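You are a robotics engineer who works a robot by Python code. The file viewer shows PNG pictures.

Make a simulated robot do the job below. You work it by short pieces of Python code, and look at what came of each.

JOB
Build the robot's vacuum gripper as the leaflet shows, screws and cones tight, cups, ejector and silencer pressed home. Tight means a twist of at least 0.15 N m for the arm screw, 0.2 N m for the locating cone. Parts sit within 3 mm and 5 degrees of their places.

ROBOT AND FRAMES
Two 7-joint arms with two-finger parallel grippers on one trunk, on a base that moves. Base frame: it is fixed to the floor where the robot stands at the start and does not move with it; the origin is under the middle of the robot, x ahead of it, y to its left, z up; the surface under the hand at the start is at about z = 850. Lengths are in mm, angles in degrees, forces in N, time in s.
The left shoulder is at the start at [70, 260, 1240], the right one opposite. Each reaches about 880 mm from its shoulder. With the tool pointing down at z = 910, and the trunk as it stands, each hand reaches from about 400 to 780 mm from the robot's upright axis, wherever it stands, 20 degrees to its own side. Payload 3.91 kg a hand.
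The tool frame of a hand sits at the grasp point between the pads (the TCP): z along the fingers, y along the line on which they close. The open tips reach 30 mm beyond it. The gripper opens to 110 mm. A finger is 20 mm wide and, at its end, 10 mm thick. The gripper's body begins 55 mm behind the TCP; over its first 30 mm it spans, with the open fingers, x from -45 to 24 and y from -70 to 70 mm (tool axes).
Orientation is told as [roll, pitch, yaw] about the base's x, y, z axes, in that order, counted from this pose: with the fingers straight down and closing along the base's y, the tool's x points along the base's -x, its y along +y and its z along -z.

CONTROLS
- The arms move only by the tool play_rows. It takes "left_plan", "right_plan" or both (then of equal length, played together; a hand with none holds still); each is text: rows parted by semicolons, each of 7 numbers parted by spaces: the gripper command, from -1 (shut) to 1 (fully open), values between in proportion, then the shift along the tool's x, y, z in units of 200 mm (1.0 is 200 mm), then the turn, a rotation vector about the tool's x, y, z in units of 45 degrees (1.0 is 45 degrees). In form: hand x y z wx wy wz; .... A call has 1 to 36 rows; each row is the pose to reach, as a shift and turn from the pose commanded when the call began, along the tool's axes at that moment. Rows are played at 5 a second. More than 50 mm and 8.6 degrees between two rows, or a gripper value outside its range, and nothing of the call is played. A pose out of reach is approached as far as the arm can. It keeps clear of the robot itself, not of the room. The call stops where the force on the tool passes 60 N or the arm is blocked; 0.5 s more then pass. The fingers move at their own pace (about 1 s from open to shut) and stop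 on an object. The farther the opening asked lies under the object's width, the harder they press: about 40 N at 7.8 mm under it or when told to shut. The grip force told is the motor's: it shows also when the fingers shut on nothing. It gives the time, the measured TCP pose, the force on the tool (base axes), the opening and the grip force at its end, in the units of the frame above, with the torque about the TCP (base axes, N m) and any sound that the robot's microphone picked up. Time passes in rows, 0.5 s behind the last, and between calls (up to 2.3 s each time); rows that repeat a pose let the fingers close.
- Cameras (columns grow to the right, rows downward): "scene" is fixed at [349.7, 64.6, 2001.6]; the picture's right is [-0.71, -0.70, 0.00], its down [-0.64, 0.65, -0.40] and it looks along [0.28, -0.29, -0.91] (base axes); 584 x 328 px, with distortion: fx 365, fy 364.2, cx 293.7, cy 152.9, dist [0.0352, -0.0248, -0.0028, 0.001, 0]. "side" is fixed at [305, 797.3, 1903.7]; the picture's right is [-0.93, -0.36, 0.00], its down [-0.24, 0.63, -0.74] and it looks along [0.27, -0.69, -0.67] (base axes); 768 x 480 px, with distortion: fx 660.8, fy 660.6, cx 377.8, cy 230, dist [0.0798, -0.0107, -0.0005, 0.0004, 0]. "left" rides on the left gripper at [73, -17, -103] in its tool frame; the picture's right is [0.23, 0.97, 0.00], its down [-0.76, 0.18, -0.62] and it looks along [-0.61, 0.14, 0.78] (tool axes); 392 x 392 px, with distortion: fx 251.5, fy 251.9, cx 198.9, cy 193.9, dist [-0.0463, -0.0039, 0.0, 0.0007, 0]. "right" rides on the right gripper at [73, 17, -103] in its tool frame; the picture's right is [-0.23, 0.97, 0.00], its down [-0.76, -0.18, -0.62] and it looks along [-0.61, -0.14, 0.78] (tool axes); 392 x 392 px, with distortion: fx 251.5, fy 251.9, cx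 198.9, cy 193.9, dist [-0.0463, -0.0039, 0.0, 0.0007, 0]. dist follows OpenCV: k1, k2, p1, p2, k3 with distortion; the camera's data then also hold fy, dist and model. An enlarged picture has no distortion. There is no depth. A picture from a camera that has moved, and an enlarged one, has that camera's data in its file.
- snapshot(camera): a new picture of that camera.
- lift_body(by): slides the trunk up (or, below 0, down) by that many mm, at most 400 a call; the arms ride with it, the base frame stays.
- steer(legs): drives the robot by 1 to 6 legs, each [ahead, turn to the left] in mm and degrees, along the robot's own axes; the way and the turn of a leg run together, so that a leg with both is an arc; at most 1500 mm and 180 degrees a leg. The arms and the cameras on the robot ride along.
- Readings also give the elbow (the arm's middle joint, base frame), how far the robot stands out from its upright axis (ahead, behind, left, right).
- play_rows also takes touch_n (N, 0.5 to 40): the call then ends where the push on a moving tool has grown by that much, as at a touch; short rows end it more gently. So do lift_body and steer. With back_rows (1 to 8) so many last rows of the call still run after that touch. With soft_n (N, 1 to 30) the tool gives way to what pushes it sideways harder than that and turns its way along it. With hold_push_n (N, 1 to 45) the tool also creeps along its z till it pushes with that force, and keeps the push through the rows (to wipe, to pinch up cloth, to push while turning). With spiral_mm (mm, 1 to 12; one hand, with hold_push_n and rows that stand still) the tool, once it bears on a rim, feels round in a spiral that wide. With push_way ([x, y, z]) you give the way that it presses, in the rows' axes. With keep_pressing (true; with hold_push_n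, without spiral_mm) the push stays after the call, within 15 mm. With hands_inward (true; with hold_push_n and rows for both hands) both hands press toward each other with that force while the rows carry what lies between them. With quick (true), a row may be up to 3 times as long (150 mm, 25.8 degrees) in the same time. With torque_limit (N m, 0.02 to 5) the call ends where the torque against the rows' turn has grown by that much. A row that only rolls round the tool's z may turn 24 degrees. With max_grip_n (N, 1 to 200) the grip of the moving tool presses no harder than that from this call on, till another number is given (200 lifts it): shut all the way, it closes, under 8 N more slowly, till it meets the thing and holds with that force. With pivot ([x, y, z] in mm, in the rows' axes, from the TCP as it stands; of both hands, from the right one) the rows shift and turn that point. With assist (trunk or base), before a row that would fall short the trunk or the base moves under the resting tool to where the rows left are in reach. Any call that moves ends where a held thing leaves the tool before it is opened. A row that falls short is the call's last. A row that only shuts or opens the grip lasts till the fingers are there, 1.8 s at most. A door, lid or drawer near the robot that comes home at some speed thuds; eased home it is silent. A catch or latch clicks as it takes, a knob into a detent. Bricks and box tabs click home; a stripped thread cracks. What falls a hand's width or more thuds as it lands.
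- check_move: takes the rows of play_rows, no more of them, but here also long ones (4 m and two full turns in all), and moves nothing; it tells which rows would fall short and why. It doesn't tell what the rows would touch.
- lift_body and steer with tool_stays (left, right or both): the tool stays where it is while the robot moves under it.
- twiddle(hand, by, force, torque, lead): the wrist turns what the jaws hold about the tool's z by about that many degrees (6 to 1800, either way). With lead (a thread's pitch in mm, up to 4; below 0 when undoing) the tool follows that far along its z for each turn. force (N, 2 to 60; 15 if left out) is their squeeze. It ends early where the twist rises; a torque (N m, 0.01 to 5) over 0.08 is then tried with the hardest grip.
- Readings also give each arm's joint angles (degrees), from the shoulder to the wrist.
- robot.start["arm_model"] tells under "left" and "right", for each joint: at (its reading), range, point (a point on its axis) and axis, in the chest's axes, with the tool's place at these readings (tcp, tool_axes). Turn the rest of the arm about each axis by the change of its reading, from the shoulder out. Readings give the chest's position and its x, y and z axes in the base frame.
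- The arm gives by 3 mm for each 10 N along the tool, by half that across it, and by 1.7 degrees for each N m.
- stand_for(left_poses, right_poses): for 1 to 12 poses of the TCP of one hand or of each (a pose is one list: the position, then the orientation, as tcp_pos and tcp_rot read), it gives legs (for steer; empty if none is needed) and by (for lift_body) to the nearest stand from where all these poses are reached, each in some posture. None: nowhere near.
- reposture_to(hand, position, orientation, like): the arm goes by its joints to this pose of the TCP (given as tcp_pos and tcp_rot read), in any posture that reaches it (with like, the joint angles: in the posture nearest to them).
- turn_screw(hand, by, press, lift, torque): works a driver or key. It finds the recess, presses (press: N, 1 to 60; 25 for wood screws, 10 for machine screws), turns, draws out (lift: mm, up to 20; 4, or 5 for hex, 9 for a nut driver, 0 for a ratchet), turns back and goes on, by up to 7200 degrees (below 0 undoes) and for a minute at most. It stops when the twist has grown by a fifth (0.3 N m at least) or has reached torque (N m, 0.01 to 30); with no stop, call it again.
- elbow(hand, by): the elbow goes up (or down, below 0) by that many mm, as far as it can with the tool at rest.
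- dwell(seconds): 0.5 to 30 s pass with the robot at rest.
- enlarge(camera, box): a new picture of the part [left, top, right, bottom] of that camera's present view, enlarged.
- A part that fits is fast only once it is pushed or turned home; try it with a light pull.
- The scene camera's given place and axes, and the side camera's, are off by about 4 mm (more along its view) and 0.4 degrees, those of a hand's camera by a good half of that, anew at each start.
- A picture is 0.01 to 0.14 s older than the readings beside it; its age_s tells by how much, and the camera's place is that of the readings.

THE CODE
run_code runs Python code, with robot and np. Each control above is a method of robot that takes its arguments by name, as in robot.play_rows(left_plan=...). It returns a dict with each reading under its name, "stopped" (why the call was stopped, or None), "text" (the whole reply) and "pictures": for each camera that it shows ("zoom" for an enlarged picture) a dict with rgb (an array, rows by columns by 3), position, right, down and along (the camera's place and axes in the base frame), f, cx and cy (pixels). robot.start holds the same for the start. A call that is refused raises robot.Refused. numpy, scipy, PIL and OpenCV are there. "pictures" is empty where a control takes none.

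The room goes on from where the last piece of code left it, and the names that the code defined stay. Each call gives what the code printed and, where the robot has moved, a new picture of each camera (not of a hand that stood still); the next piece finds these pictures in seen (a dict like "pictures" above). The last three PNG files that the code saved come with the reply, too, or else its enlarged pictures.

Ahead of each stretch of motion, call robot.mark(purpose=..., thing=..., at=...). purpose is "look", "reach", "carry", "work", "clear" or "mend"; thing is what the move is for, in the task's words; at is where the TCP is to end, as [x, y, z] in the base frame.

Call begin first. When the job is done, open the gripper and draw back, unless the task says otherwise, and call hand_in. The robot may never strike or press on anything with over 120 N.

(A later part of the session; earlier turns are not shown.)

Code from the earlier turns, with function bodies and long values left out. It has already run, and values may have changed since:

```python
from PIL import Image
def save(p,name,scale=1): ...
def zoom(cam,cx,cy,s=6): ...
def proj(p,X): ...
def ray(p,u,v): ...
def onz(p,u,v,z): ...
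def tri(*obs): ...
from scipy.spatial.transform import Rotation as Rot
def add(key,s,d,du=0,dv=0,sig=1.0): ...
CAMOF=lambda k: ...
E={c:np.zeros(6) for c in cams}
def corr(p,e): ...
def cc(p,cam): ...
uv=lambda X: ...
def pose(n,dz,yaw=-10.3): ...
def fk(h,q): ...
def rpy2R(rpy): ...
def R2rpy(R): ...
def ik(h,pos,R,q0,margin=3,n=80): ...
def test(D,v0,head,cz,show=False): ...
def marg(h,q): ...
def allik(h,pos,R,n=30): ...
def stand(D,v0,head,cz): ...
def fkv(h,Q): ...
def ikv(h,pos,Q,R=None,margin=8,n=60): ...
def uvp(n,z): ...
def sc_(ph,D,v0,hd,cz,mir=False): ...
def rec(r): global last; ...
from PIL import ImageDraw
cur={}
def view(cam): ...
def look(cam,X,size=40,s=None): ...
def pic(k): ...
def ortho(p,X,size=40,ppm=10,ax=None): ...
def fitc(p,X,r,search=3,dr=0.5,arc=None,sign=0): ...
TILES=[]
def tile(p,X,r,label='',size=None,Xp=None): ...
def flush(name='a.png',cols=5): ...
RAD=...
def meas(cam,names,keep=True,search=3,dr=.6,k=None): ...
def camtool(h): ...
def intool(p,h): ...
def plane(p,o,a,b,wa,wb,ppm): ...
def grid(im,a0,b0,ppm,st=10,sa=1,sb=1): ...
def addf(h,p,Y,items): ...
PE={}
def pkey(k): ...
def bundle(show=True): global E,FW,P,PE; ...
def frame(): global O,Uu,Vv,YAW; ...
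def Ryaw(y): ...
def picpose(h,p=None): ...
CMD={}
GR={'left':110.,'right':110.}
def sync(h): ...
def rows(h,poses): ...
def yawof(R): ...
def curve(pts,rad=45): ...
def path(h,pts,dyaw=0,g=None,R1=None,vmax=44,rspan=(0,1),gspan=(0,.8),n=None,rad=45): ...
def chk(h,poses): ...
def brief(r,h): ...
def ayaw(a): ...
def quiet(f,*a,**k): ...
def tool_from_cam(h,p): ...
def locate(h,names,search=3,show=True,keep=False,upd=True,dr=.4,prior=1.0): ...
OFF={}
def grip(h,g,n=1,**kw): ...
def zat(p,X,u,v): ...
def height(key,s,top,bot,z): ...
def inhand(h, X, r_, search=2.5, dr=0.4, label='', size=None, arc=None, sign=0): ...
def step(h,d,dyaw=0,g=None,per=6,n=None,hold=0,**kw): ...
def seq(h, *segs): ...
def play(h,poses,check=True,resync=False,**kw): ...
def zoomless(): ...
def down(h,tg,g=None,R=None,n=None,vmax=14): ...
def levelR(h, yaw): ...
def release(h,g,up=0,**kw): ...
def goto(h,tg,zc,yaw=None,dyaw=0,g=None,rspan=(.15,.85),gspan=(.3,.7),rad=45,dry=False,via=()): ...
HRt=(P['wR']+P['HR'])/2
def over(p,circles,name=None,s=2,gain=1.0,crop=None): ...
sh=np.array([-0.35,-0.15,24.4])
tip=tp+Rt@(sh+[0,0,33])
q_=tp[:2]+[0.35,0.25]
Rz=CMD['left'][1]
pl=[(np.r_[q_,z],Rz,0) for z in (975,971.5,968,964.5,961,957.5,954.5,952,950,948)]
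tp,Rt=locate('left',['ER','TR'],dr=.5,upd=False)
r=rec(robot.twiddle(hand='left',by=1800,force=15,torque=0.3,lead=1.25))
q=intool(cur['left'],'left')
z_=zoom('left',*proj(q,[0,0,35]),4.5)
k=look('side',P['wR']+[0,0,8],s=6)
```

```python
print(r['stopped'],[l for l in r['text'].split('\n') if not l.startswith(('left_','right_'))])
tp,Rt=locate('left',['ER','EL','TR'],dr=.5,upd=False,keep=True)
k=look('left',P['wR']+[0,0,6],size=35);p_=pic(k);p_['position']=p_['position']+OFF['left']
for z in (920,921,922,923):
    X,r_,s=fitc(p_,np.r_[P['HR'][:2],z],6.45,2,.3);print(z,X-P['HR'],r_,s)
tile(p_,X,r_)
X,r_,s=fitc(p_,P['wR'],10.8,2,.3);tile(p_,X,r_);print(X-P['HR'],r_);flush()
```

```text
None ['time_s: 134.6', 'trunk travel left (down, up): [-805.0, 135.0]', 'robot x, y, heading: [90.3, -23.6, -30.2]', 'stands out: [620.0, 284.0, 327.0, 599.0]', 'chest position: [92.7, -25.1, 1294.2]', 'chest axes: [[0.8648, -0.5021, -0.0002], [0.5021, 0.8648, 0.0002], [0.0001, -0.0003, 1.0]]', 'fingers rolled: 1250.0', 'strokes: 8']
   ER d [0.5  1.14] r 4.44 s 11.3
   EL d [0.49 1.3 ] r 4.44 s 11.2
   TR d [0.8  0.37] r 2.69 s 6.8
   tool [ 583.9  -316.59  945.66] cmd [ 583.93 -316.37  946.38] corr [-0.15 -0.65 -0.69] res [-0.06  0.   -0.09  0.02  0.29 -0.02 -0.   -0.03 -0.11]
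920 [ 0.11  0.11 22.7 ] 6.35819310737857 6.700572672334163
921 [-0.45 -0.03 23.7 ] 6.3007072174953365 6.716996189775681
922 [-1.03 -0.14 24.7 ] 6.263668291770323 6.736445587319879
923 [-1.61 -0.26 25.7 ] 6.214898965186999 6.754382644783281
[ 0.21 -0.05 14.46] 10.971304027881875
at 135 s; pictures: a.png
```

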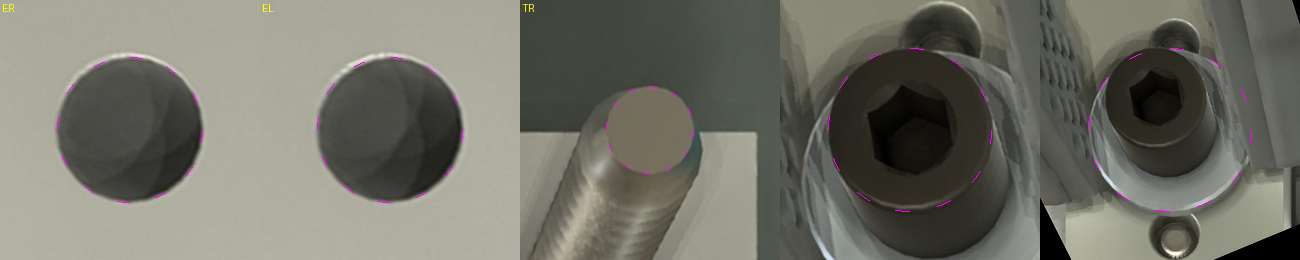

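```python
r=rec(robot.twiddle(hand='left',by=720,force=15,torque=0.3,lead=1.25));brief(r,'left')
sync('left');GR['left']=r['left_opening'];print(CMD['left'][0],R2rpy(CMD['left'][1]))
q=intool(cur['left'],'left');z_=zoom('left',*proj(q,[0,0,35]),4.5);over(z_,[],'a.png',1.5,1.6)
```

```text
t 176.1 pos [584.0, -317.4, 945.6] rot [0.3, -0.8, 148.5] F [-0.7, 0.3, -0.6] T [0.01, 0.02, -0.04] open 18.8 grip 0.1 q [83.9, -7.1, -97.8, 54.5, -80.8, -0.1, -29.3] STOP the twist at the wrist rose to the torque asked for
   >> ['left_mean force: [0.21, -0.04, 0.04]', 'right_mean force: [0.14, -0.32, -0.09]', 'fingers rolled: 390.0', 'strokes: 5', 'stopped: the twist at the wrist rose to the torque asked for']
[ 583.36 -316.49  945.39] [  0.31  -0.78 148.48]
at 176 s; pictures: scene, left, side, a.png
```

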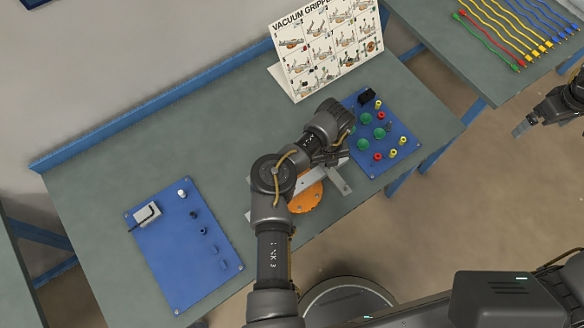

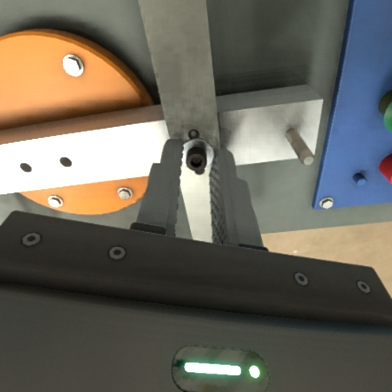

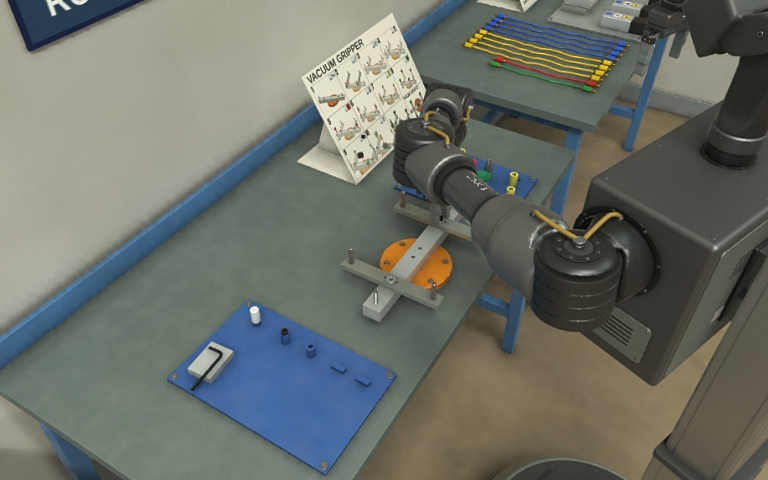

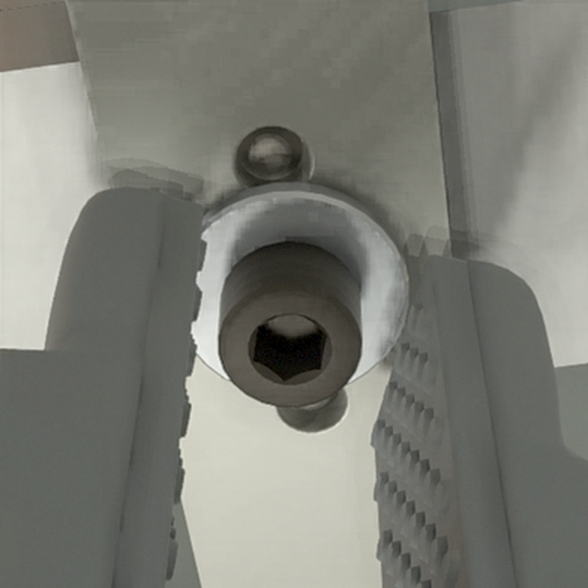

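```python
tp,Rt=locate('left',['ER','EL','TR'],dr=.5,upd=True,keep=True);TILES.clear()
k=look('left',P['wR']+[0,0,6],size=35);p_=pic(k);p_['position']=p_['position']+OFF['left']
for z in (919,920,921):
    X,r_,s=fitc(p_,np.r_[P['HR'][:2],z],6.45,2,.3);print(z,X-P['HR'],r_,s)
tile(p_,X,r_)
tg=np.r_[P['S1'][:2],930]
robot.mark(purpose='clear',thing='arm screw',at=[float(tp[0]),float(tp[1]),990])
robot.mark(purpose='reach',thing='arm screw',at=[float(tg[0]),float(tg[1]),917])
r=goto('left',tg,995,yaw=YAW+180,dyaw=0,g=26)
tp,Rt=locate('left',['S1'],keep=True);flush()
```

```text
ER d [-0.38  1.11] r 4.47 s 15.3
   EL d [-0.39  1.07] r 4.46 s 15.3
   TR d [-0.6  1.2] r 2.67 s 8.4
   tool [ 583.19 -316.74  945.23] cmd [ 583.36 -316.49  945.39] corr [ 0.47 -1.15  0.05] res [ 0.06 -0.    0.06 -0.03 -0.17  0.03 -0.03 -0.04 -0.02]
919 [-0.16  0.25 21.7 ] 6.500404938273303 8.92675852189881
920 [ 0.43  0.05 22.7 ] 6.450335432879566 8.944072123799609
921 [ 1.02 -0.15 23.7 ] 6.400680948363023 8.961209966142796
t 180.0 pos [774.3, 88.0, 928.7] rot [0.2, 0.4, 169.7] F [-1.1, 0.0, 0.0] T [-0.05, -0.01, 0.01] open 26.8 grip 0.1 q [96.1, 48.5, -124.0, 86.4, -60.6, 5.7, -31.8]  
   >> ["left joints allow a turn about the tool's z of: [140.0, -210.0]"]
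   pic-cmd [ 0.51  0.96 -0.85] read-cmd [-0.26  0.47 -1.3 ] rot [-0.23 -0.13 -0.07]
   S1 d [ 0.49 -0.62] r 6.50 s 8.3
   tool [774.64  89.09 929.26] cmd [774.56  87.53 930.  ] corr [-0.43  0.61  0.11] res [ 0.   -0.02 -0.    0.16 -0.  ]
at 180 s; pictures: scene, left, side, a.png
```

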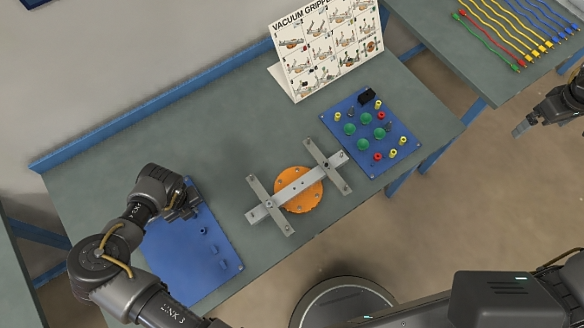

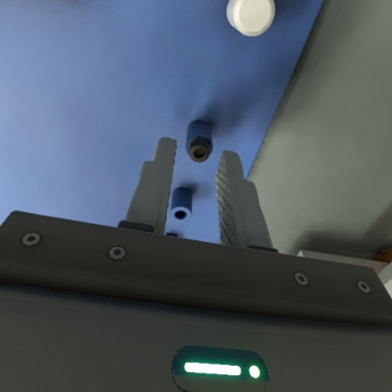

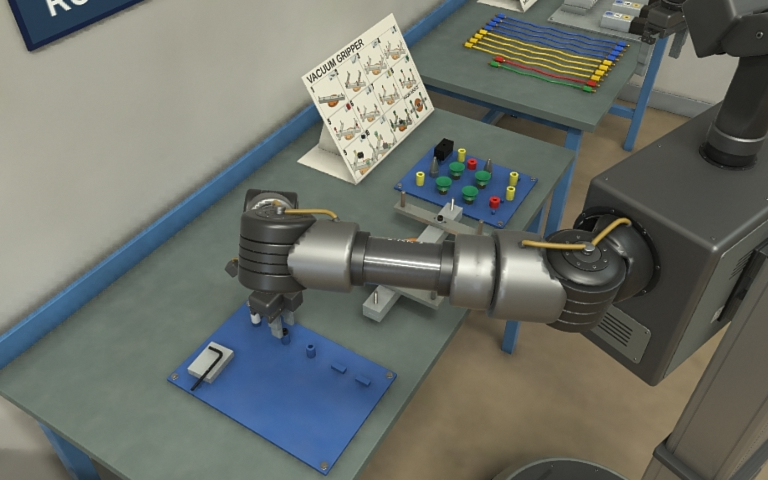

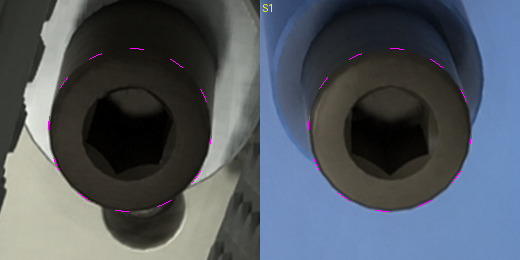

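```python
view('side');k=look('side',P['wR']+[0,0,4],s=6);over(pic(k),[],'c.png',4,1.5,crop=(1236,700,1836,1200))
tg=np.r_[P['S1'][:2],916.7]
pl=down('left',tg,n=3);pl+=[pl[-1]]+[(pl[-1][0],pl[-1][1],0)]
r=play('left',pl)
assert 9.5<r['left_opening']<14
view('left');sh,_=inhand('left',[0,0,24.3],6.45,label='head')
y1=YAW+180;HLt=(P['wL']+P['HL'])/2;tg=HLt-Ryaw(y1)@np.r_[sh[:2],0];tg[2]=976
robot.mark(purpose='carry',thing='arm screw',at=[float(tg[0]),float(tg[1]),950])
p0=CMD['left'][0]
pl=path('left',[np.r_[p0[:2],1015],np.r_[tg[:2],1015],tg],R1=Ryaw(y1),rspan=(.25,.8),rad=40)
r=play('left',pl)
tp,Rt=locate('left',['EL','TL'],dr=.5)
sh2,_=inhand('left',sh,6.45,label='head');flush()
q=intool(cur['left'],'left');z_=zoom('left',*proj(q,[0,0,50]),4.5)
over(intool(z_,'left'),[(sh,6.5),(sh+[0,0,8],6.5),(sh+[0,0,32],4),(Rt.T@(P['wL']-tp),4.5),(Rt.T@(P['wL']-tp),11)],'b.png',2,2)
print(HLt-(tp+Rt@(sh+[0,0,33])))
```

```text
t 181.4 pos [772.7, 86.1, 917.0] rot [0.1, 0.3, 169.7] F [-0.4, -0.1, -0.4] T [-0.01, 0.02, -0.01] open 11.3 grip 39.7 q [94.5, 47.9, -123.9, 85.6, -59.5, 5.1, -31.8]  
   >> ['left_mean force: [0.18, -0.08, -0.12]', 'right_mean force: [0.66, -0.07, -0.16]', "left joints allow a turn about the tool's z of: [140.0, -210.0]"]
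   pic-cmd [-2.13 -0.85  0.91] read-cmd [-1.86 -1.43  0.3 ] rot [-0.18  0.   -0.15]
   inhand head [ 1.18 -0.04 24.3 ] r 6.15 s 6.1
t 184.1 pos [619.0, -100.5, 977.3] rot [0.1, 0.3, 169.7] F [1.1, -0.7, -0.2] T [-0.03, -0.01, -0.02] open 11.2 grip 40.1 q [97.6, 26.9, -113.6, 107.5, -68.6, 0.3, 9.3]  
   >> ["left joints allow a turn about the tool's z of: [190.0, -160.0]"]
   pic-cmd [-1.01 -0.02  1.33] read-cmd [-1.71 -1.1   1.3 ] rot [-0.17 -0.14  0.02]
   EL d [0.84 0.05] r 4.44 s 10.2
   TL d [0.5  0.64] r 2.69 s 14.2
   tool [618.79 -99.81 976.72] cmd [620.71 -99.4  976.  ] corr [-0.92 -0.39 -0.6 ] res [ 0.23 -0.02 -0.16  0.02 -0.15 -0.01 -0.02]
   inhand head [ 1.54 -0.08 24.3 ] r 6.49 s 5.8
[  1.78   0.58 -14.92]
at 184 s; pictures: scene, left, side, c.png, a.png, b.png
```

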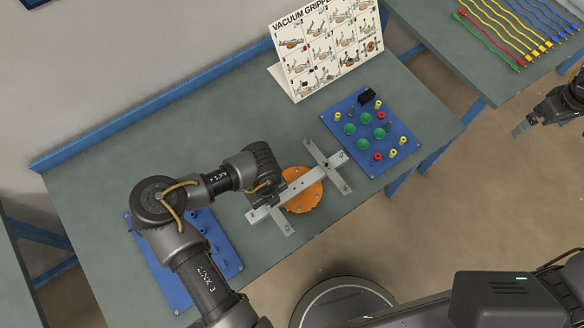

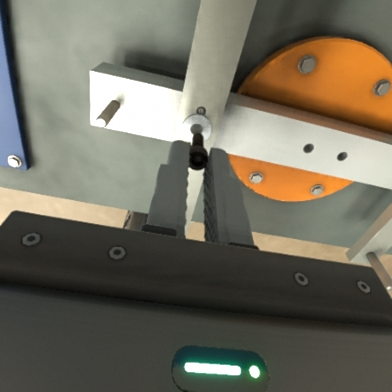

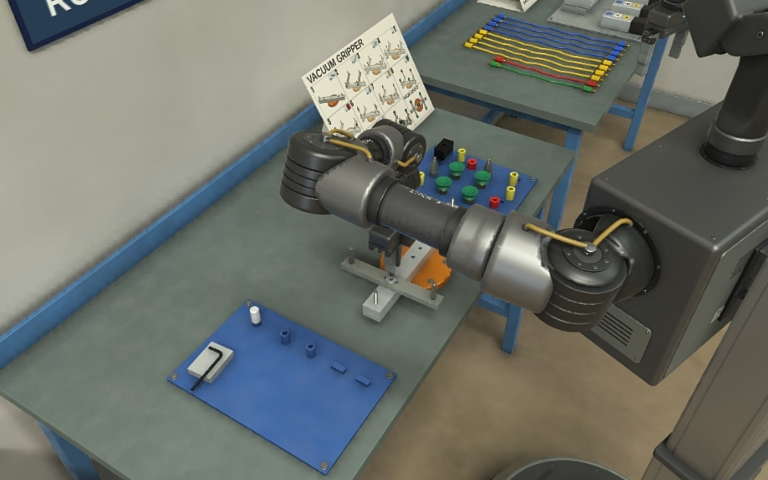

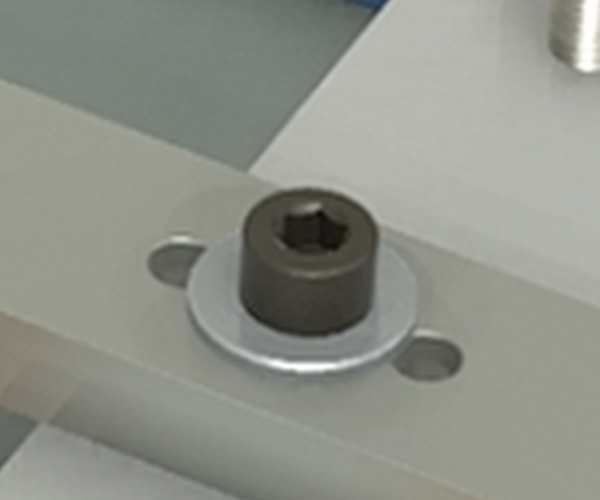

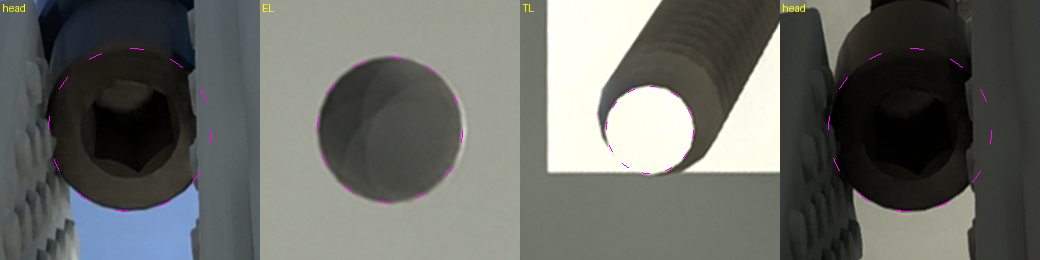

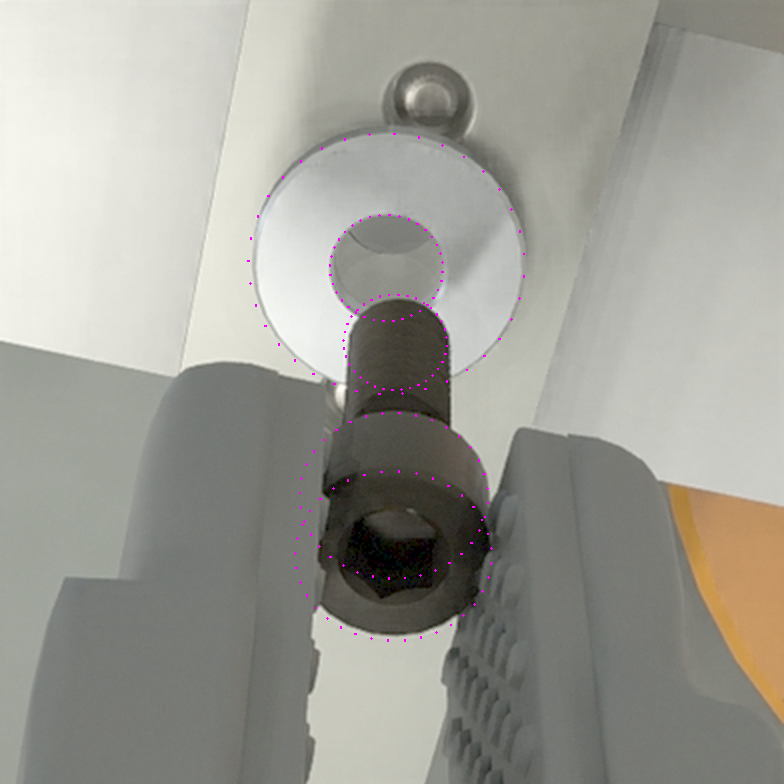

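```python
q_=tp[:2]+[1.7,0.5];Rz=CMD['left'][1]
pl=[(np.r_[q_,z],Rz,0) for z in (974.5,972,968.5,965,961.5,958,954.5,952,950,948,946.5)]
r=play('left',pl,touch_n=5)
tp,Rt=locate('left',['EL','TL'],dr=.5,upd=False);sh2,_=inhand('left',sh,6.45,label='head');TILES.clear()
print(P['HL']-tp)
q=intool(cur['left'],'left');z_=zoom('left',*proj(q,[0,0,35]),4.5);over(z_,[],'a.png',1.5,1.6)
```

```text
t 186.8 pos [620.8, -99.8, 950.2] rot [0.1, 0.3, 169.7] F [0.1, -0.8, 1.5] T [0.08, 0.02, -0.01] open 11.2 grip 40.1 q [94.4, 26.4, -114.6, 104.9, -67.0, -2.1, 7.3] STOP stopped in row 11 (left hand): the force on the tool changed by as much as was asked; the commanded pose now lies on the row's line, as far along as the tool got
   >> ["left joints allow a turn about the tool's z of: [180.0, -160.0]", "stopped in row 11 (left hand): the force on the tool changed by as much as was asked; the commanded pose now lies on the row's line, as far along as the tool got"]
   now [620.49 -99.31 949.84] pic [620.22 -99.86 949.48]
   EL d [-0.61 -0.32] r 4.45 s 10.6
   TL d [-0.65  0.39] r 2.69 s 15.5
   tool [620.5  -99.93 948.87] cmd [620.49 -99.31 949.84] corr [ 0.28 -0.08 -0.61] res [ 0.04 -0.01 -0.04  0.02 -0.   -0.04 -0.15]
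   inhand head [ 1.13 -0.23 24.3 ] r 6.50 s 5.4
[  0.95   0.11 -51.61]
at 187 s; pictures: scene, left, side, a.png
```

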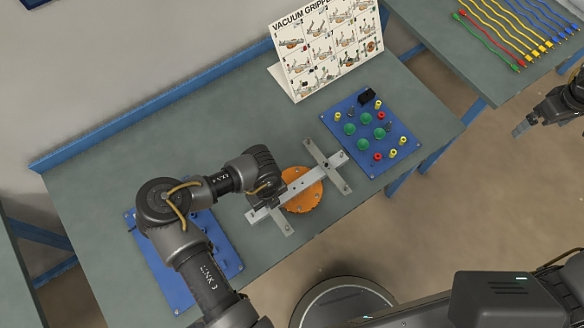

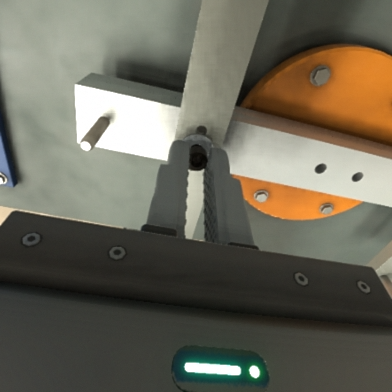

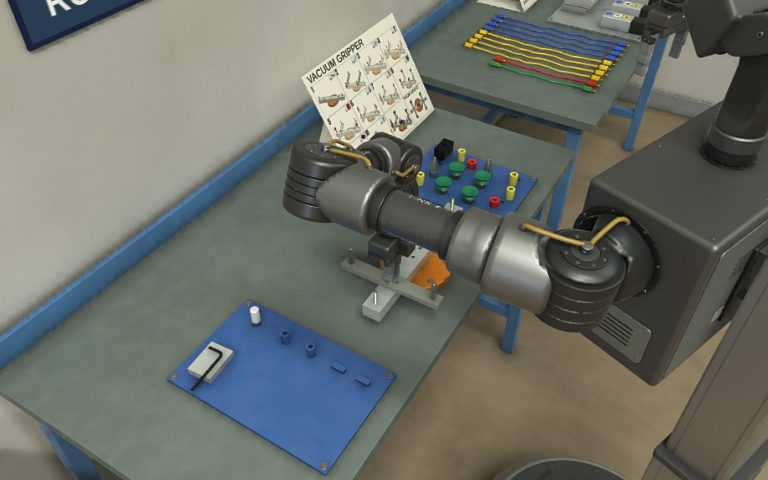

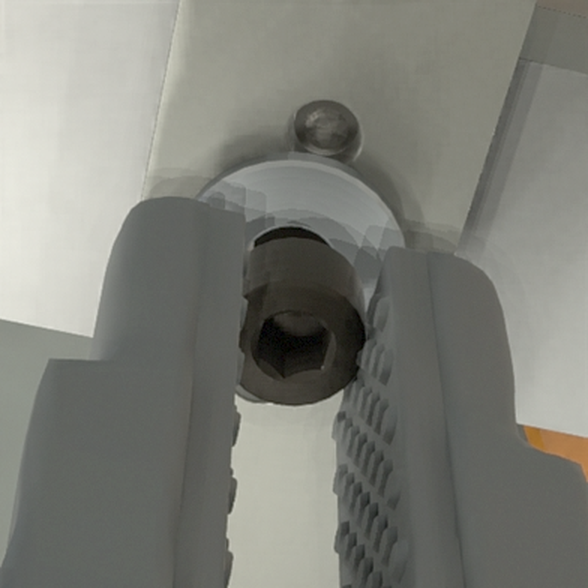

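```python
def tw(h,by,torque,lead=1.25,force=15):
    r=rec(robot.twiddle(hand=h,by=by,force=force,torque=torque,lead=lead));brief(r,h)
    sync(h);GR[h]=r[h+'_opening'];return r
robot.mark(purpose='work',thing='arm screw',at=[float(P['HL'][0]),float(P['HL'][1]),944])
r=tw('left',1800,0.3)
if not r['stopped']: r=tw('left',900,0.3)
q=intool(cur['left'],'left');z_=zoom('left',*proj(q,[0,0,35]),4.5);over(z_,[],'a.png',1.5,1.6)
```

```text
t 251.8 pos [620.9, -101.1, 944.8] rot [0.2, 0.1, 9.1] F [0.2, -0.3, -0.6] T [-0.03, 0.01, 0.01] open 20.1 grip 0.0 q [85.3, 28.3, -100.6, 102.1, -78.5, -6.4, -157.2]  
   >> ['left_mean force: [0.07, 0.24, 0.02]', 'right_mean force: [0.16, -0.2, 0.04]', 'fingers rolled: 1240.0', 'strokes: 8']
t 299.8 pos [622.8, -100.8, 942.5] rot [0.1, -0.3, 81.1] F [0.4, 0.3, -0.5] T [-0.01, -0.01, 0.01] open 20.1 grip 0.1 q [82.9, 28.4, -97.1, 101.3, -81.2, -7.9, -86.1] STOP it turns too hard, or the strokes slip, at about 0.21 N m
   >> ['left_mean force: [-0.08, -0.04, 0.34]', 'right_mean force: [-0.1, 0.17, -0.12]', 'fingers rolled: 449.0', 'strokes: 6', 'stopped: it turns too hard, or the strokes slip, at about 0.21 N m']
at 300 s; pictures: scene, left, side, a.png
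```

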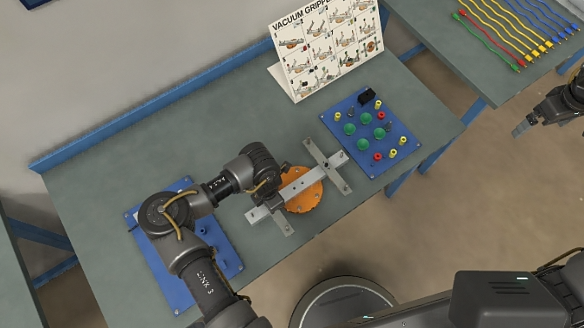

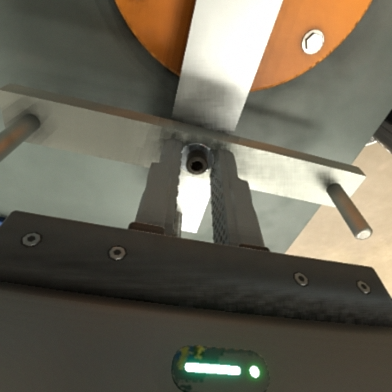

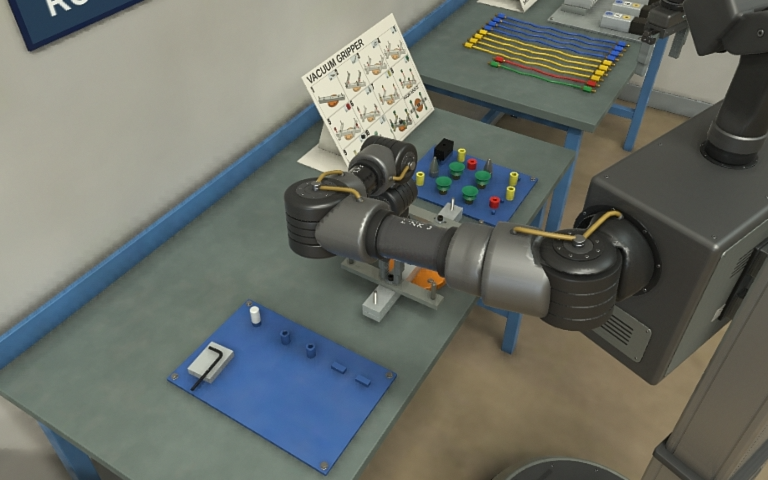

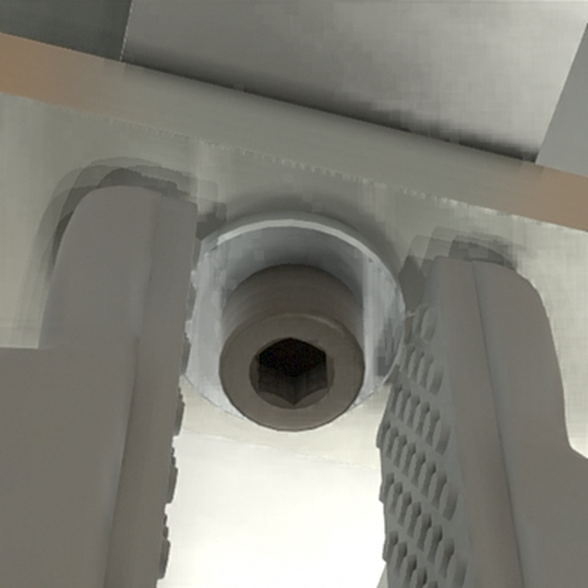

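```python
view('left');q=intool(cur['left'],'left')
hd,_=inhand('left',[-1,0,22.8],6.45,search=3,label='head')
ws,_=inhand('left',[-1,0,30.8],10.9,search=3,label='washer',size=34)
flush()
view('side');k=look('side',P['wL']+[0,0,4],s=6);over(pic(k),[(np.r_[P['HL'][:2],919.6],6.5)],'c.png',4,1.5,crop=(1236,700,1836,1200))
print(CMD['left'][0],P['HL'])
```

```text
inhand head [-0.63  0.04 22.8 ] r 6.49 s 9.0
   inhand washer [-1.05 -0.31 30.8 ] r 10.89 s 6.3
[ 622.01 -100.66  943.08] [621.45 -99.82 897.26]
at 300 s; pictures: a.png, c.png
```

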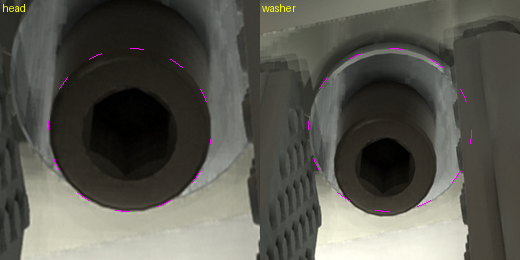

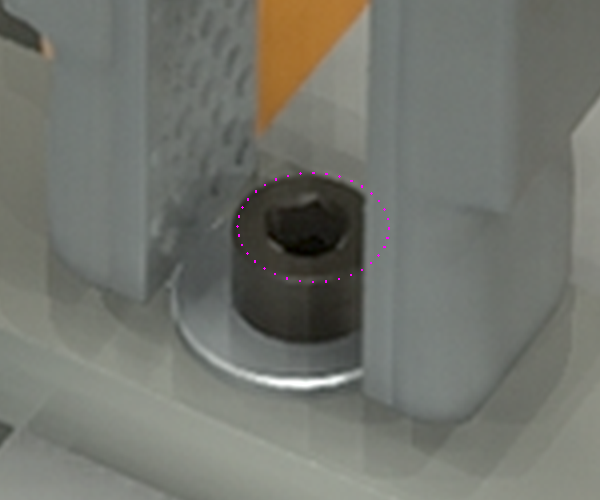

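```python
p0,Rz=CMD['left'];q_=p0+[0,0,1.2]
r=play('left',[(q_,Rz,20),(q_,Rz,0),(q_,Rz,0)],check=False)
r=play('left',step('left',[0,0,0],dyaw=-24,n=8,hold=1),torque_limit=0.3)
```

```text
t 300.7 pos [622.9, -100.6, 942.8] rot [0.1, -0.3, 81.1] F [0.0, 1.4, -0.1] T [-0.04, -0.04, 0.01] open 12.0 grip 39.9 q [84.2, 28.3, -98.9, 101.7, -79.8, -7.1, -85.6]  
   >> ['left_mean force: [-0.75, 0.35, -0.4]', 'right_mean force: [0.2, 0.06, -0.31]', "left joints allow a turn about the tool's z of: [90.0, -250.0]"]
   pic-cmd [-0.72  0.29 -0.39] read-cmd [ 0.89  0.06 -1.48] rot [ 0.08  0.08 -0.02]
t 303.9 pos [622.2, -100.5, 943.0] rot [0.4, -0.1, 57.3] F [-1.2, 0.3, -2.8] T [-0.03, -0.05, 0.04] open 12.1 grip 40.5 q [92.3, 26.4, -113.1, 103.2, -68.3, -2.5, -106.8]  
   >> ["left joints allow a turn about the tool's z of: [70.0, -280.0]"]
   pic-cmd [-0.62  1.27 -1.7 ] read-cmd [ 0.19  0.16 -1.28] rot [0.03 0.32 0.16]
at 304 s; pictures: scene, left, side
```

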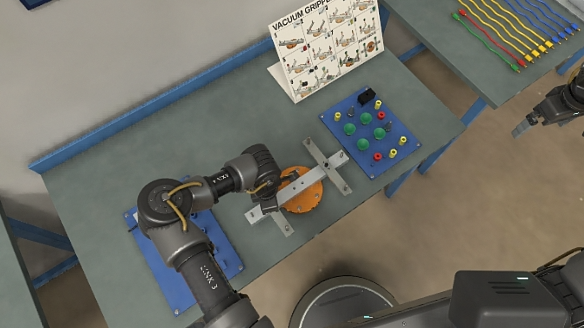

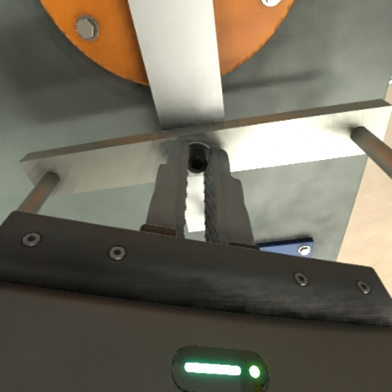

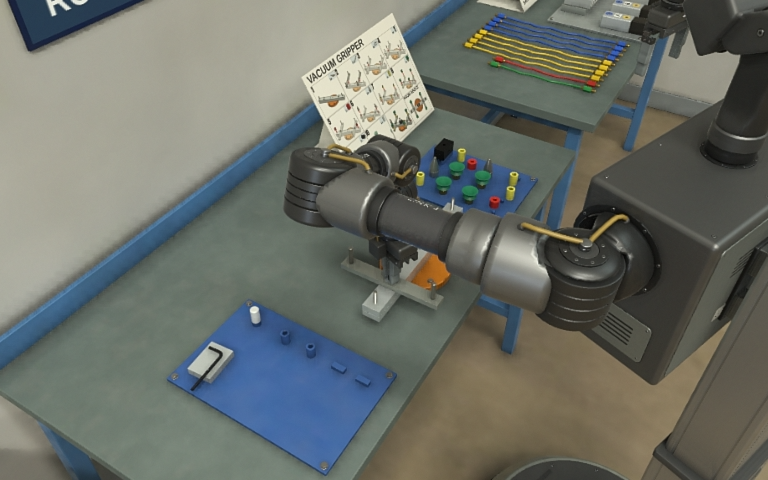

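```python
view('left');q=intool(cur['left'],'left');z_=zoom('left',*proj(q,[-0.6,0,23]),6)
over(z_,[],'a.png',2,2.2)
view('side');k=look('side',P['wL']+[0,0,4],s=6);over(pic(k),[],'c.png',4,2,crop=(1236,700,1836,1200))
```

```text
at 304 s; pictures: a.png, c.png
```

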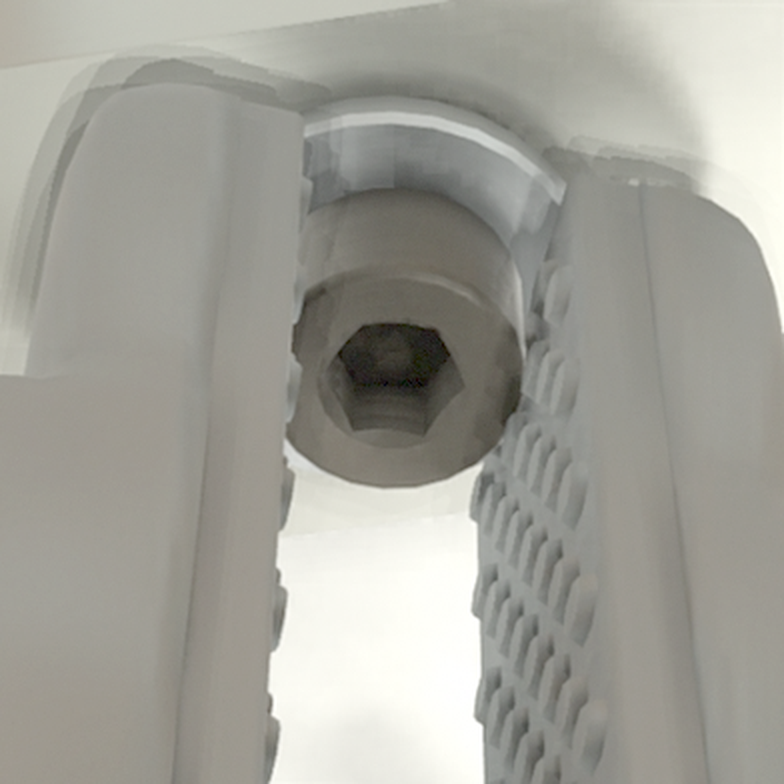

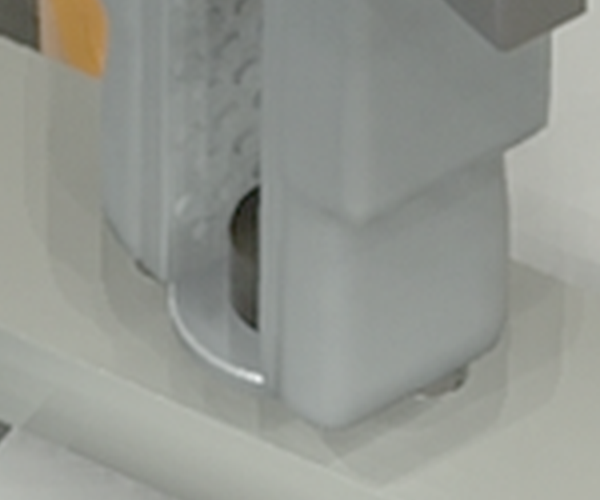

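```python
robot.mark(purpose='clear',thing='arm screw',at=[790,130,1080])
r=grip('left',30)
Bc=np.array([93.,-25.,0])
Rp=Rot.from_euler('z',-6,degrees=True).as_matrix()   # after the later turn back this lies over the silencer
tg=Bc+Rp@(np.r_[P['sil'][:2],0]-Bc);tg[2]=1085;tg[:2]=Bc[:2]+(tg[:2]-Bc[:2])*0.93
p0=CMD['left'][0]
pl=path('left',[np.r_[p0[:2],1040],tg],dyaw=45,g=34,rspan=(.25,1),rad=50)
r=play('left',pl)
B2,Rb2=np.array([93.,-25.,1298.]),Rot.from_euler('z',-2.2,degrees=True).as_matrix()
for nm,X,yw in [('R2',np.r_[P['R2'][:2],990],170),('R1',np.r_[P['R1'][:2],900],170),('N2',np.r_[P['N2'][:2],900],260),('N2',np.r_[P['N2'][:2],900],80),('Y4',np.r_[P['Y4'][:2],900],170),('EJ',np.r_[P['EJ'][:2],905],170),('TL',np.r_[P['TL'][:2],935],170),('aLfs',np.r_[P['aLfs'][:2],950],170),('aLfs',np.r_[P['aLfs'][:2],1040],170),('aLns',np.r_[P['aLns'][:2],950],170)]:
    for mg in (16,12,8,4):
        Q,e=ikv('right',(Rb2.T@(X-B2))[None],np.array([[100,30,-120,100,-60,5,0.]]),R=Rb2.T@Ryaw(yw),margin=mg)
        if e[0]<1:break
    print(nm,yw,mg,Q[0].round(),e.round(1))
```

```text
t 305.2 pos [621.6, -99.3, 943.4] rot [0.4, -0.1, 57.2] F [-0.3, 0.1, 0.0] T [0.01, 0.03, -0.01] open 29.7 grip 0.1 q [92.4, 26.4, -113.0, 103.3, -68.3, -2.5, -106.7]  
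   >> ['left_mean force: [-0.39, 0.13, -1.29]', 'right_mean force: [0.03, -0.3, -0.1]', "left joints allow a turn about the tool's z of: [70.0, -280.0]"]
   pic-cmd [-0.88  1.92 -1.55] read-cmd [-0.41  1.36 -0.88] rot [-0.02  0.32  0.21]
t 307.6 pos [803.2, -11.3, 1083.9] rot [0.4, 0.0, 102.1] F [0.8, 0.2, -0.7] T [0.01, -0.01, -0.01] open 34.0 grip 0.0 q [109.6, 34.1, -121.1, 74.7, -75.1, 21.1, -98.8]  
   >> ["left joints allow a turn about the tool's z of: [80.0, -270.0]"]
   pic-cmd [ 0.42  2.39 -1.39] read-cmd [ 0.78  0.91 -1.1 ] rot [-0.23  0.17  0.1 ]
R2 170 16 [ 111.   62. -131.  118.  -66.   -1.  -30.] [0.]
R1 170 16 [  93.   55. -131.   72.  -54.   13.  -62.] [0.]
N2 260 16 [  96.   61. -131.   87.  -54.    5. -146.] [0.]
N2 80 16 [  93.   63. -125.   86.  -58.    3.   32.] [0.]
Y4 170 16 [  97.   67. -131.  110.  -56.   -9.  -43.] [0.]
EJ 170 16 [  85.   38. -131.   36.  -57.   32.  -73.] [0.]
TL 170 16 [  92.   -7. -119.   72.  -63.   11.   -1.] [0.]
aLfs 170 16 [  93.   -5. -126.   54.  -61.   23.  -19.] [0.]
aLfs 170 16 [ 103.   -3. -123.   60.  -66.   28.  -18.] [0.]
aLns 170 16 [  95.    3. -116.  106.  -64.   -2.   19.] [0.]
at 308 s; pictures: scene, left, side
```

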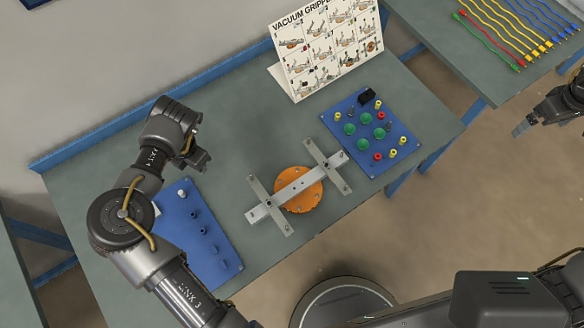

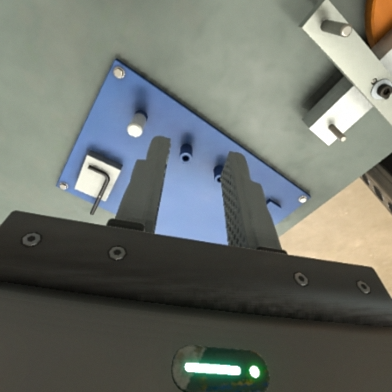

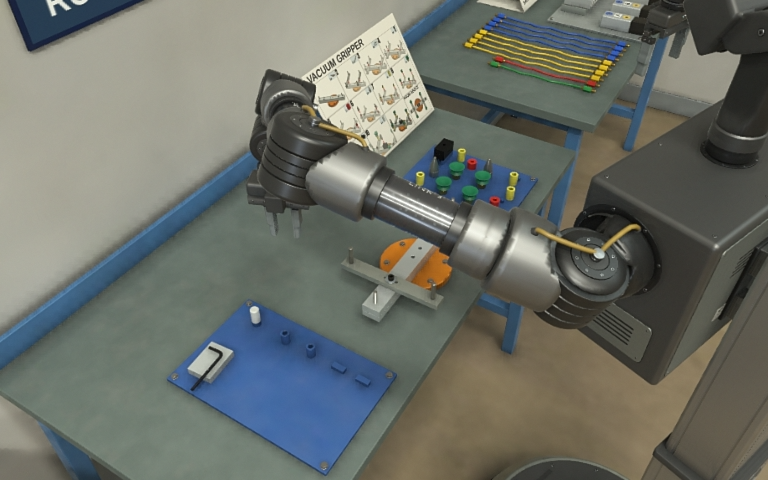

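```python
robot.mark(purpose='reach',thing='red spacer',at=[float(P['R2'][0]),float(P['R2'][1]),895])
r=rec(robot.steer(legs=[[0,28]]));brief(r,'right');print(r['robot x, y, heading'],r['chest position'],r['left_tcp_pos'])
sync('left');sync('right')
oo=meas('right',['R2','Y4','Y3','R1','C4','C1','Y1'],search=4,keep=False);flush(cols=7)
```

```text
t 309.5 pos [492.1, -516.5, 1226.3] rot [0.1, 0.1, -2.4] F [-0.4, 0.5, -0.4] T [0.03, 0.02, 0.04] open 110.2 grip 0.0 q [-16.8, 136.0, 12.5, 112.5, -61.2, 35.7, 134.2]  
[94.8, -24.4, -2.3] [92.9, -26.1, 1297.1] [715.7, 313.9, 1086.1]
R2 d [1.71 0.58] r 11.88 s 8.7
Y4 d [1.68 0.61] r 9.92 s 11.5
Y3 d [1.93 0.79] r 9.91 s 11.4
R1 d [1.5  1.17] r 11.91 s 8.7
C4 d [1.66 0.53] r 19.94 s 7.0
C1 d [1.48 0.52] r 19.91 s 7.0
Y1 d [1.52 0.98] r 9.93 s 10.9
at 310 s; pictures: scene, right, left, side, a.png
```

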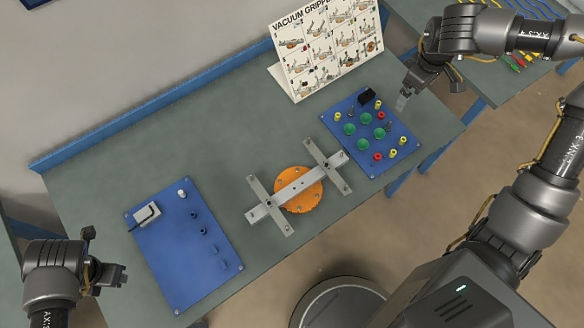

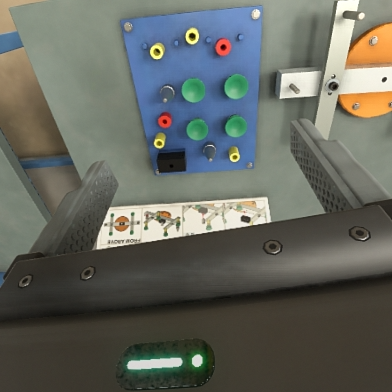

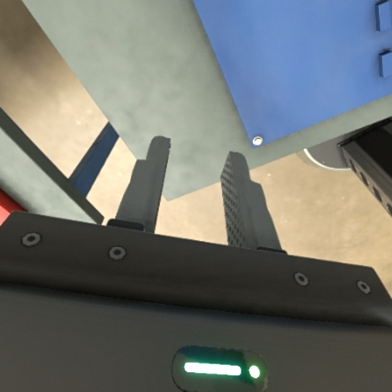

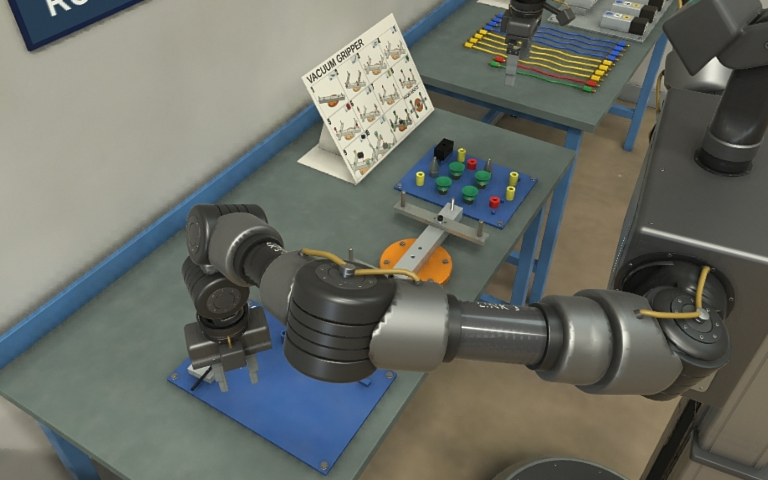

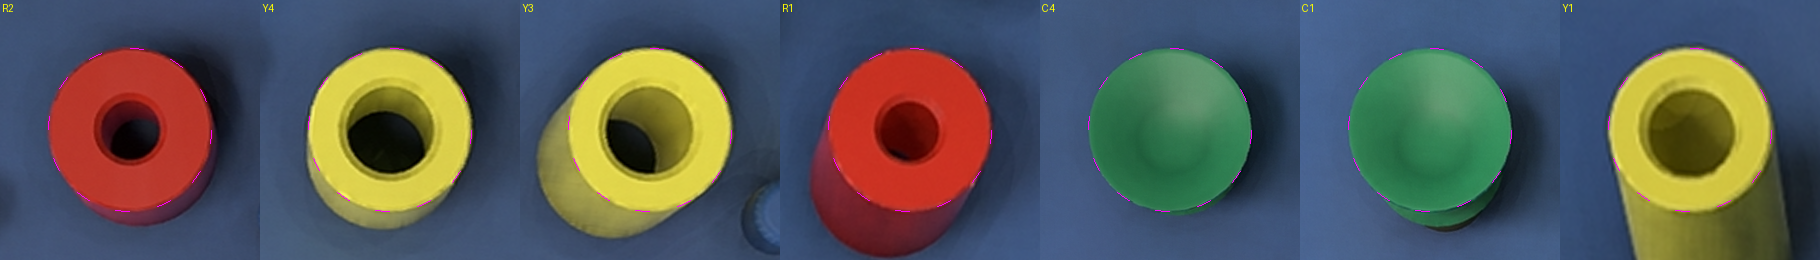

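```python
RAD.update(N1=2.4,N2=2.4,EJ=4.2)
quiet(meas,'right',['R2','Y4','Y3','R1','C4','C1','Y1','Y2','C2','C3','TR','ER'],search=3);TILES.clear()
view('scene');quiet(meas,'scene',['R2','Y4','Y3','R1','C4','C1','Y1','Y2','C2','C3'],search=1.5);TILES.clear()
PS=0.9;keep={n:P[n].copy() for n in P};quiet(bundle)
print(E,{n:(P[n]-keep[n]).round(2).tolist() for n in ['HL','HR','TL','TR','EL','R2','C2','Y2']},intool(cur['right'],'right')['position'])
tg=np.r_[P['R2'][:2],1060]
r=rec(robot.reposture_to(hand='right',position=tg.tolist(),orientation=[0,0,YAW+180],like=[116,62,-128,118,-68,3,-28]));brief(r,'right')
sync('right');zoomless()
```

```text
{'scene': array([ 0.73,  1.25, -0.41, -0.08, -0.19,  0.12]), 'side': array([-0.18,  1.09,  1.29,  0.21,  0.01, -0.01]), 'left': array([ 0.66, -2.38, -3.06,  0.06,  0.2 , -0.16]), 'right': array([ 0.84, -0.73, -2.76, -0.1 ,  0.15, -0.11])} {'HL': [0.14, 0.14, 0.13], 'HR': [0.08, 0.36, 0.11], 'TL': [0.14, 0.18, 0.25], 'TR': [-0.01, 0.54, 0.29], 'EL': [0.06, 0.3, 0.16], 'R2': [0.1, 0.46, 0.04], 'C2': [0.2, 0.3, -0.08], 'Y2': [-0.12, 0.68, 0.04]} [  75.04   18.34 -104.71]
t 314.6 pos [489.4, -473.4, 1061.7] rot [-0.2, 0.1, 169.8] F [-0.1, 0.3, 0.2] T [-0.03, -0.01, 0.03] open 110.2 grip 0.0 q [120.9, 63.3, -126.5, 121.0, -75.8, 7.2, -28.1]
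at 315 s; pictures: scene, right, side, z.png
```

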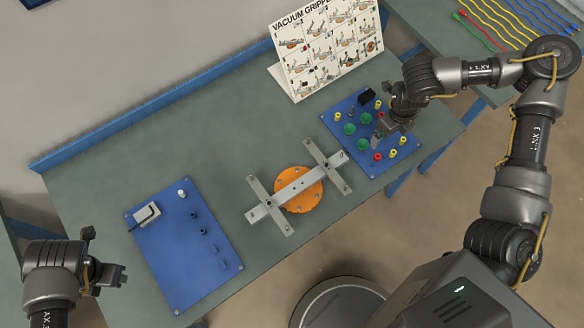

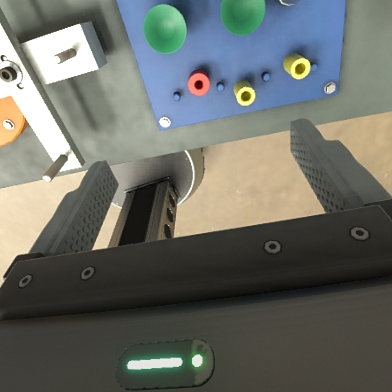

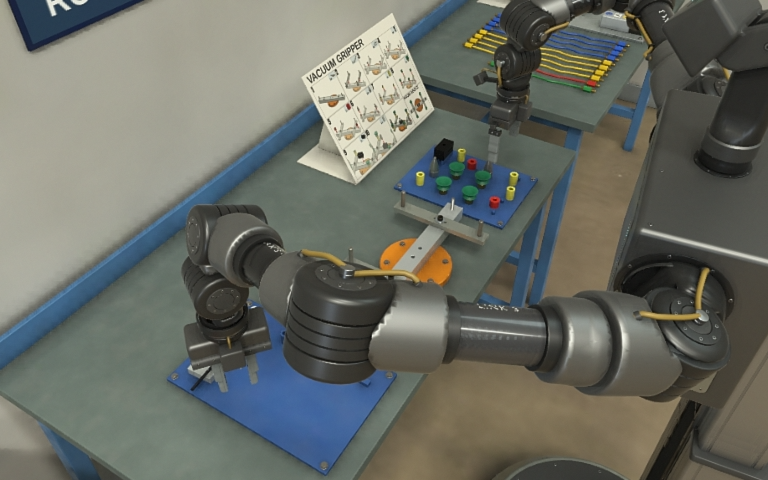

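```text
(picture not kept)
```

```python
quiet(meas,'right',['R2','Y4','Y3','C4','TR'],search=4);flush('b.png')
quiet(bundle);print(E['right'],intool(cur['right'],'right')['position'],PE[tuple(np.round(cur['right']['position'],1))])
pc=corr(cur['right'],E['right']+PE[tuple(np.round(cur['right']['position'],1))]);tp,Rt=tool_from_cam('right',pc);CMD['right']=(tp,CMD['right'][1])
tg=np.r_[P['R2'][:2],920]
r=play('right',down('right',tg,g=38,R=Ryaw(YAW+180),vmax=26))
tp,Rt=locate('right',['R2','C4','Y4'],keep=True);flush()
```

```text
[ 0.83 -0.62 -2.87 -0.09  0.15 -0.11] [  75.02   18.33 -104.86] [-0.21  0.88 -0.78 -0.   -0.   -0.  ]
t 316.5 pos [490.2, -473.9, 919.3] rot [0.3, -0.3, 169.9] F [0.9, 0.0, -0.4] T [0.0, 0.01, 0.03] open 38.5 grip 0.0 q [94.7, 61.3, -122.8, 111.7, -62.7, -7.9, -34.6]  
   >> ["right joints allow a turn about the tool's z of: [210.0, -140.0]"]
   pic-cmd [ 0.99 -0.63 -2.81] read-cmd [-0.06 -0.19 -0.7 ] rot [-0.15  0.31  0.07]
   R2 d [ 0.61 -0.79] r 11.66 s 7.7
   C4 d [ 0.61 -0.66] r 19.95 s 6.5
   Y4 d [ 0.8 -0.7] r 9.96 s 8.3
   tool [ 490.69 -473.66  917.45] cmd [ 490.26 -473.71  920.  ] corr [-0.56  0.68  0.26] res [-0.08 -0.05  0.02  0.09  0.04 -0.04  0.02  0.05 -0.21]
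at 317 s; pictures: scene, right, side, b.png, a.png
```

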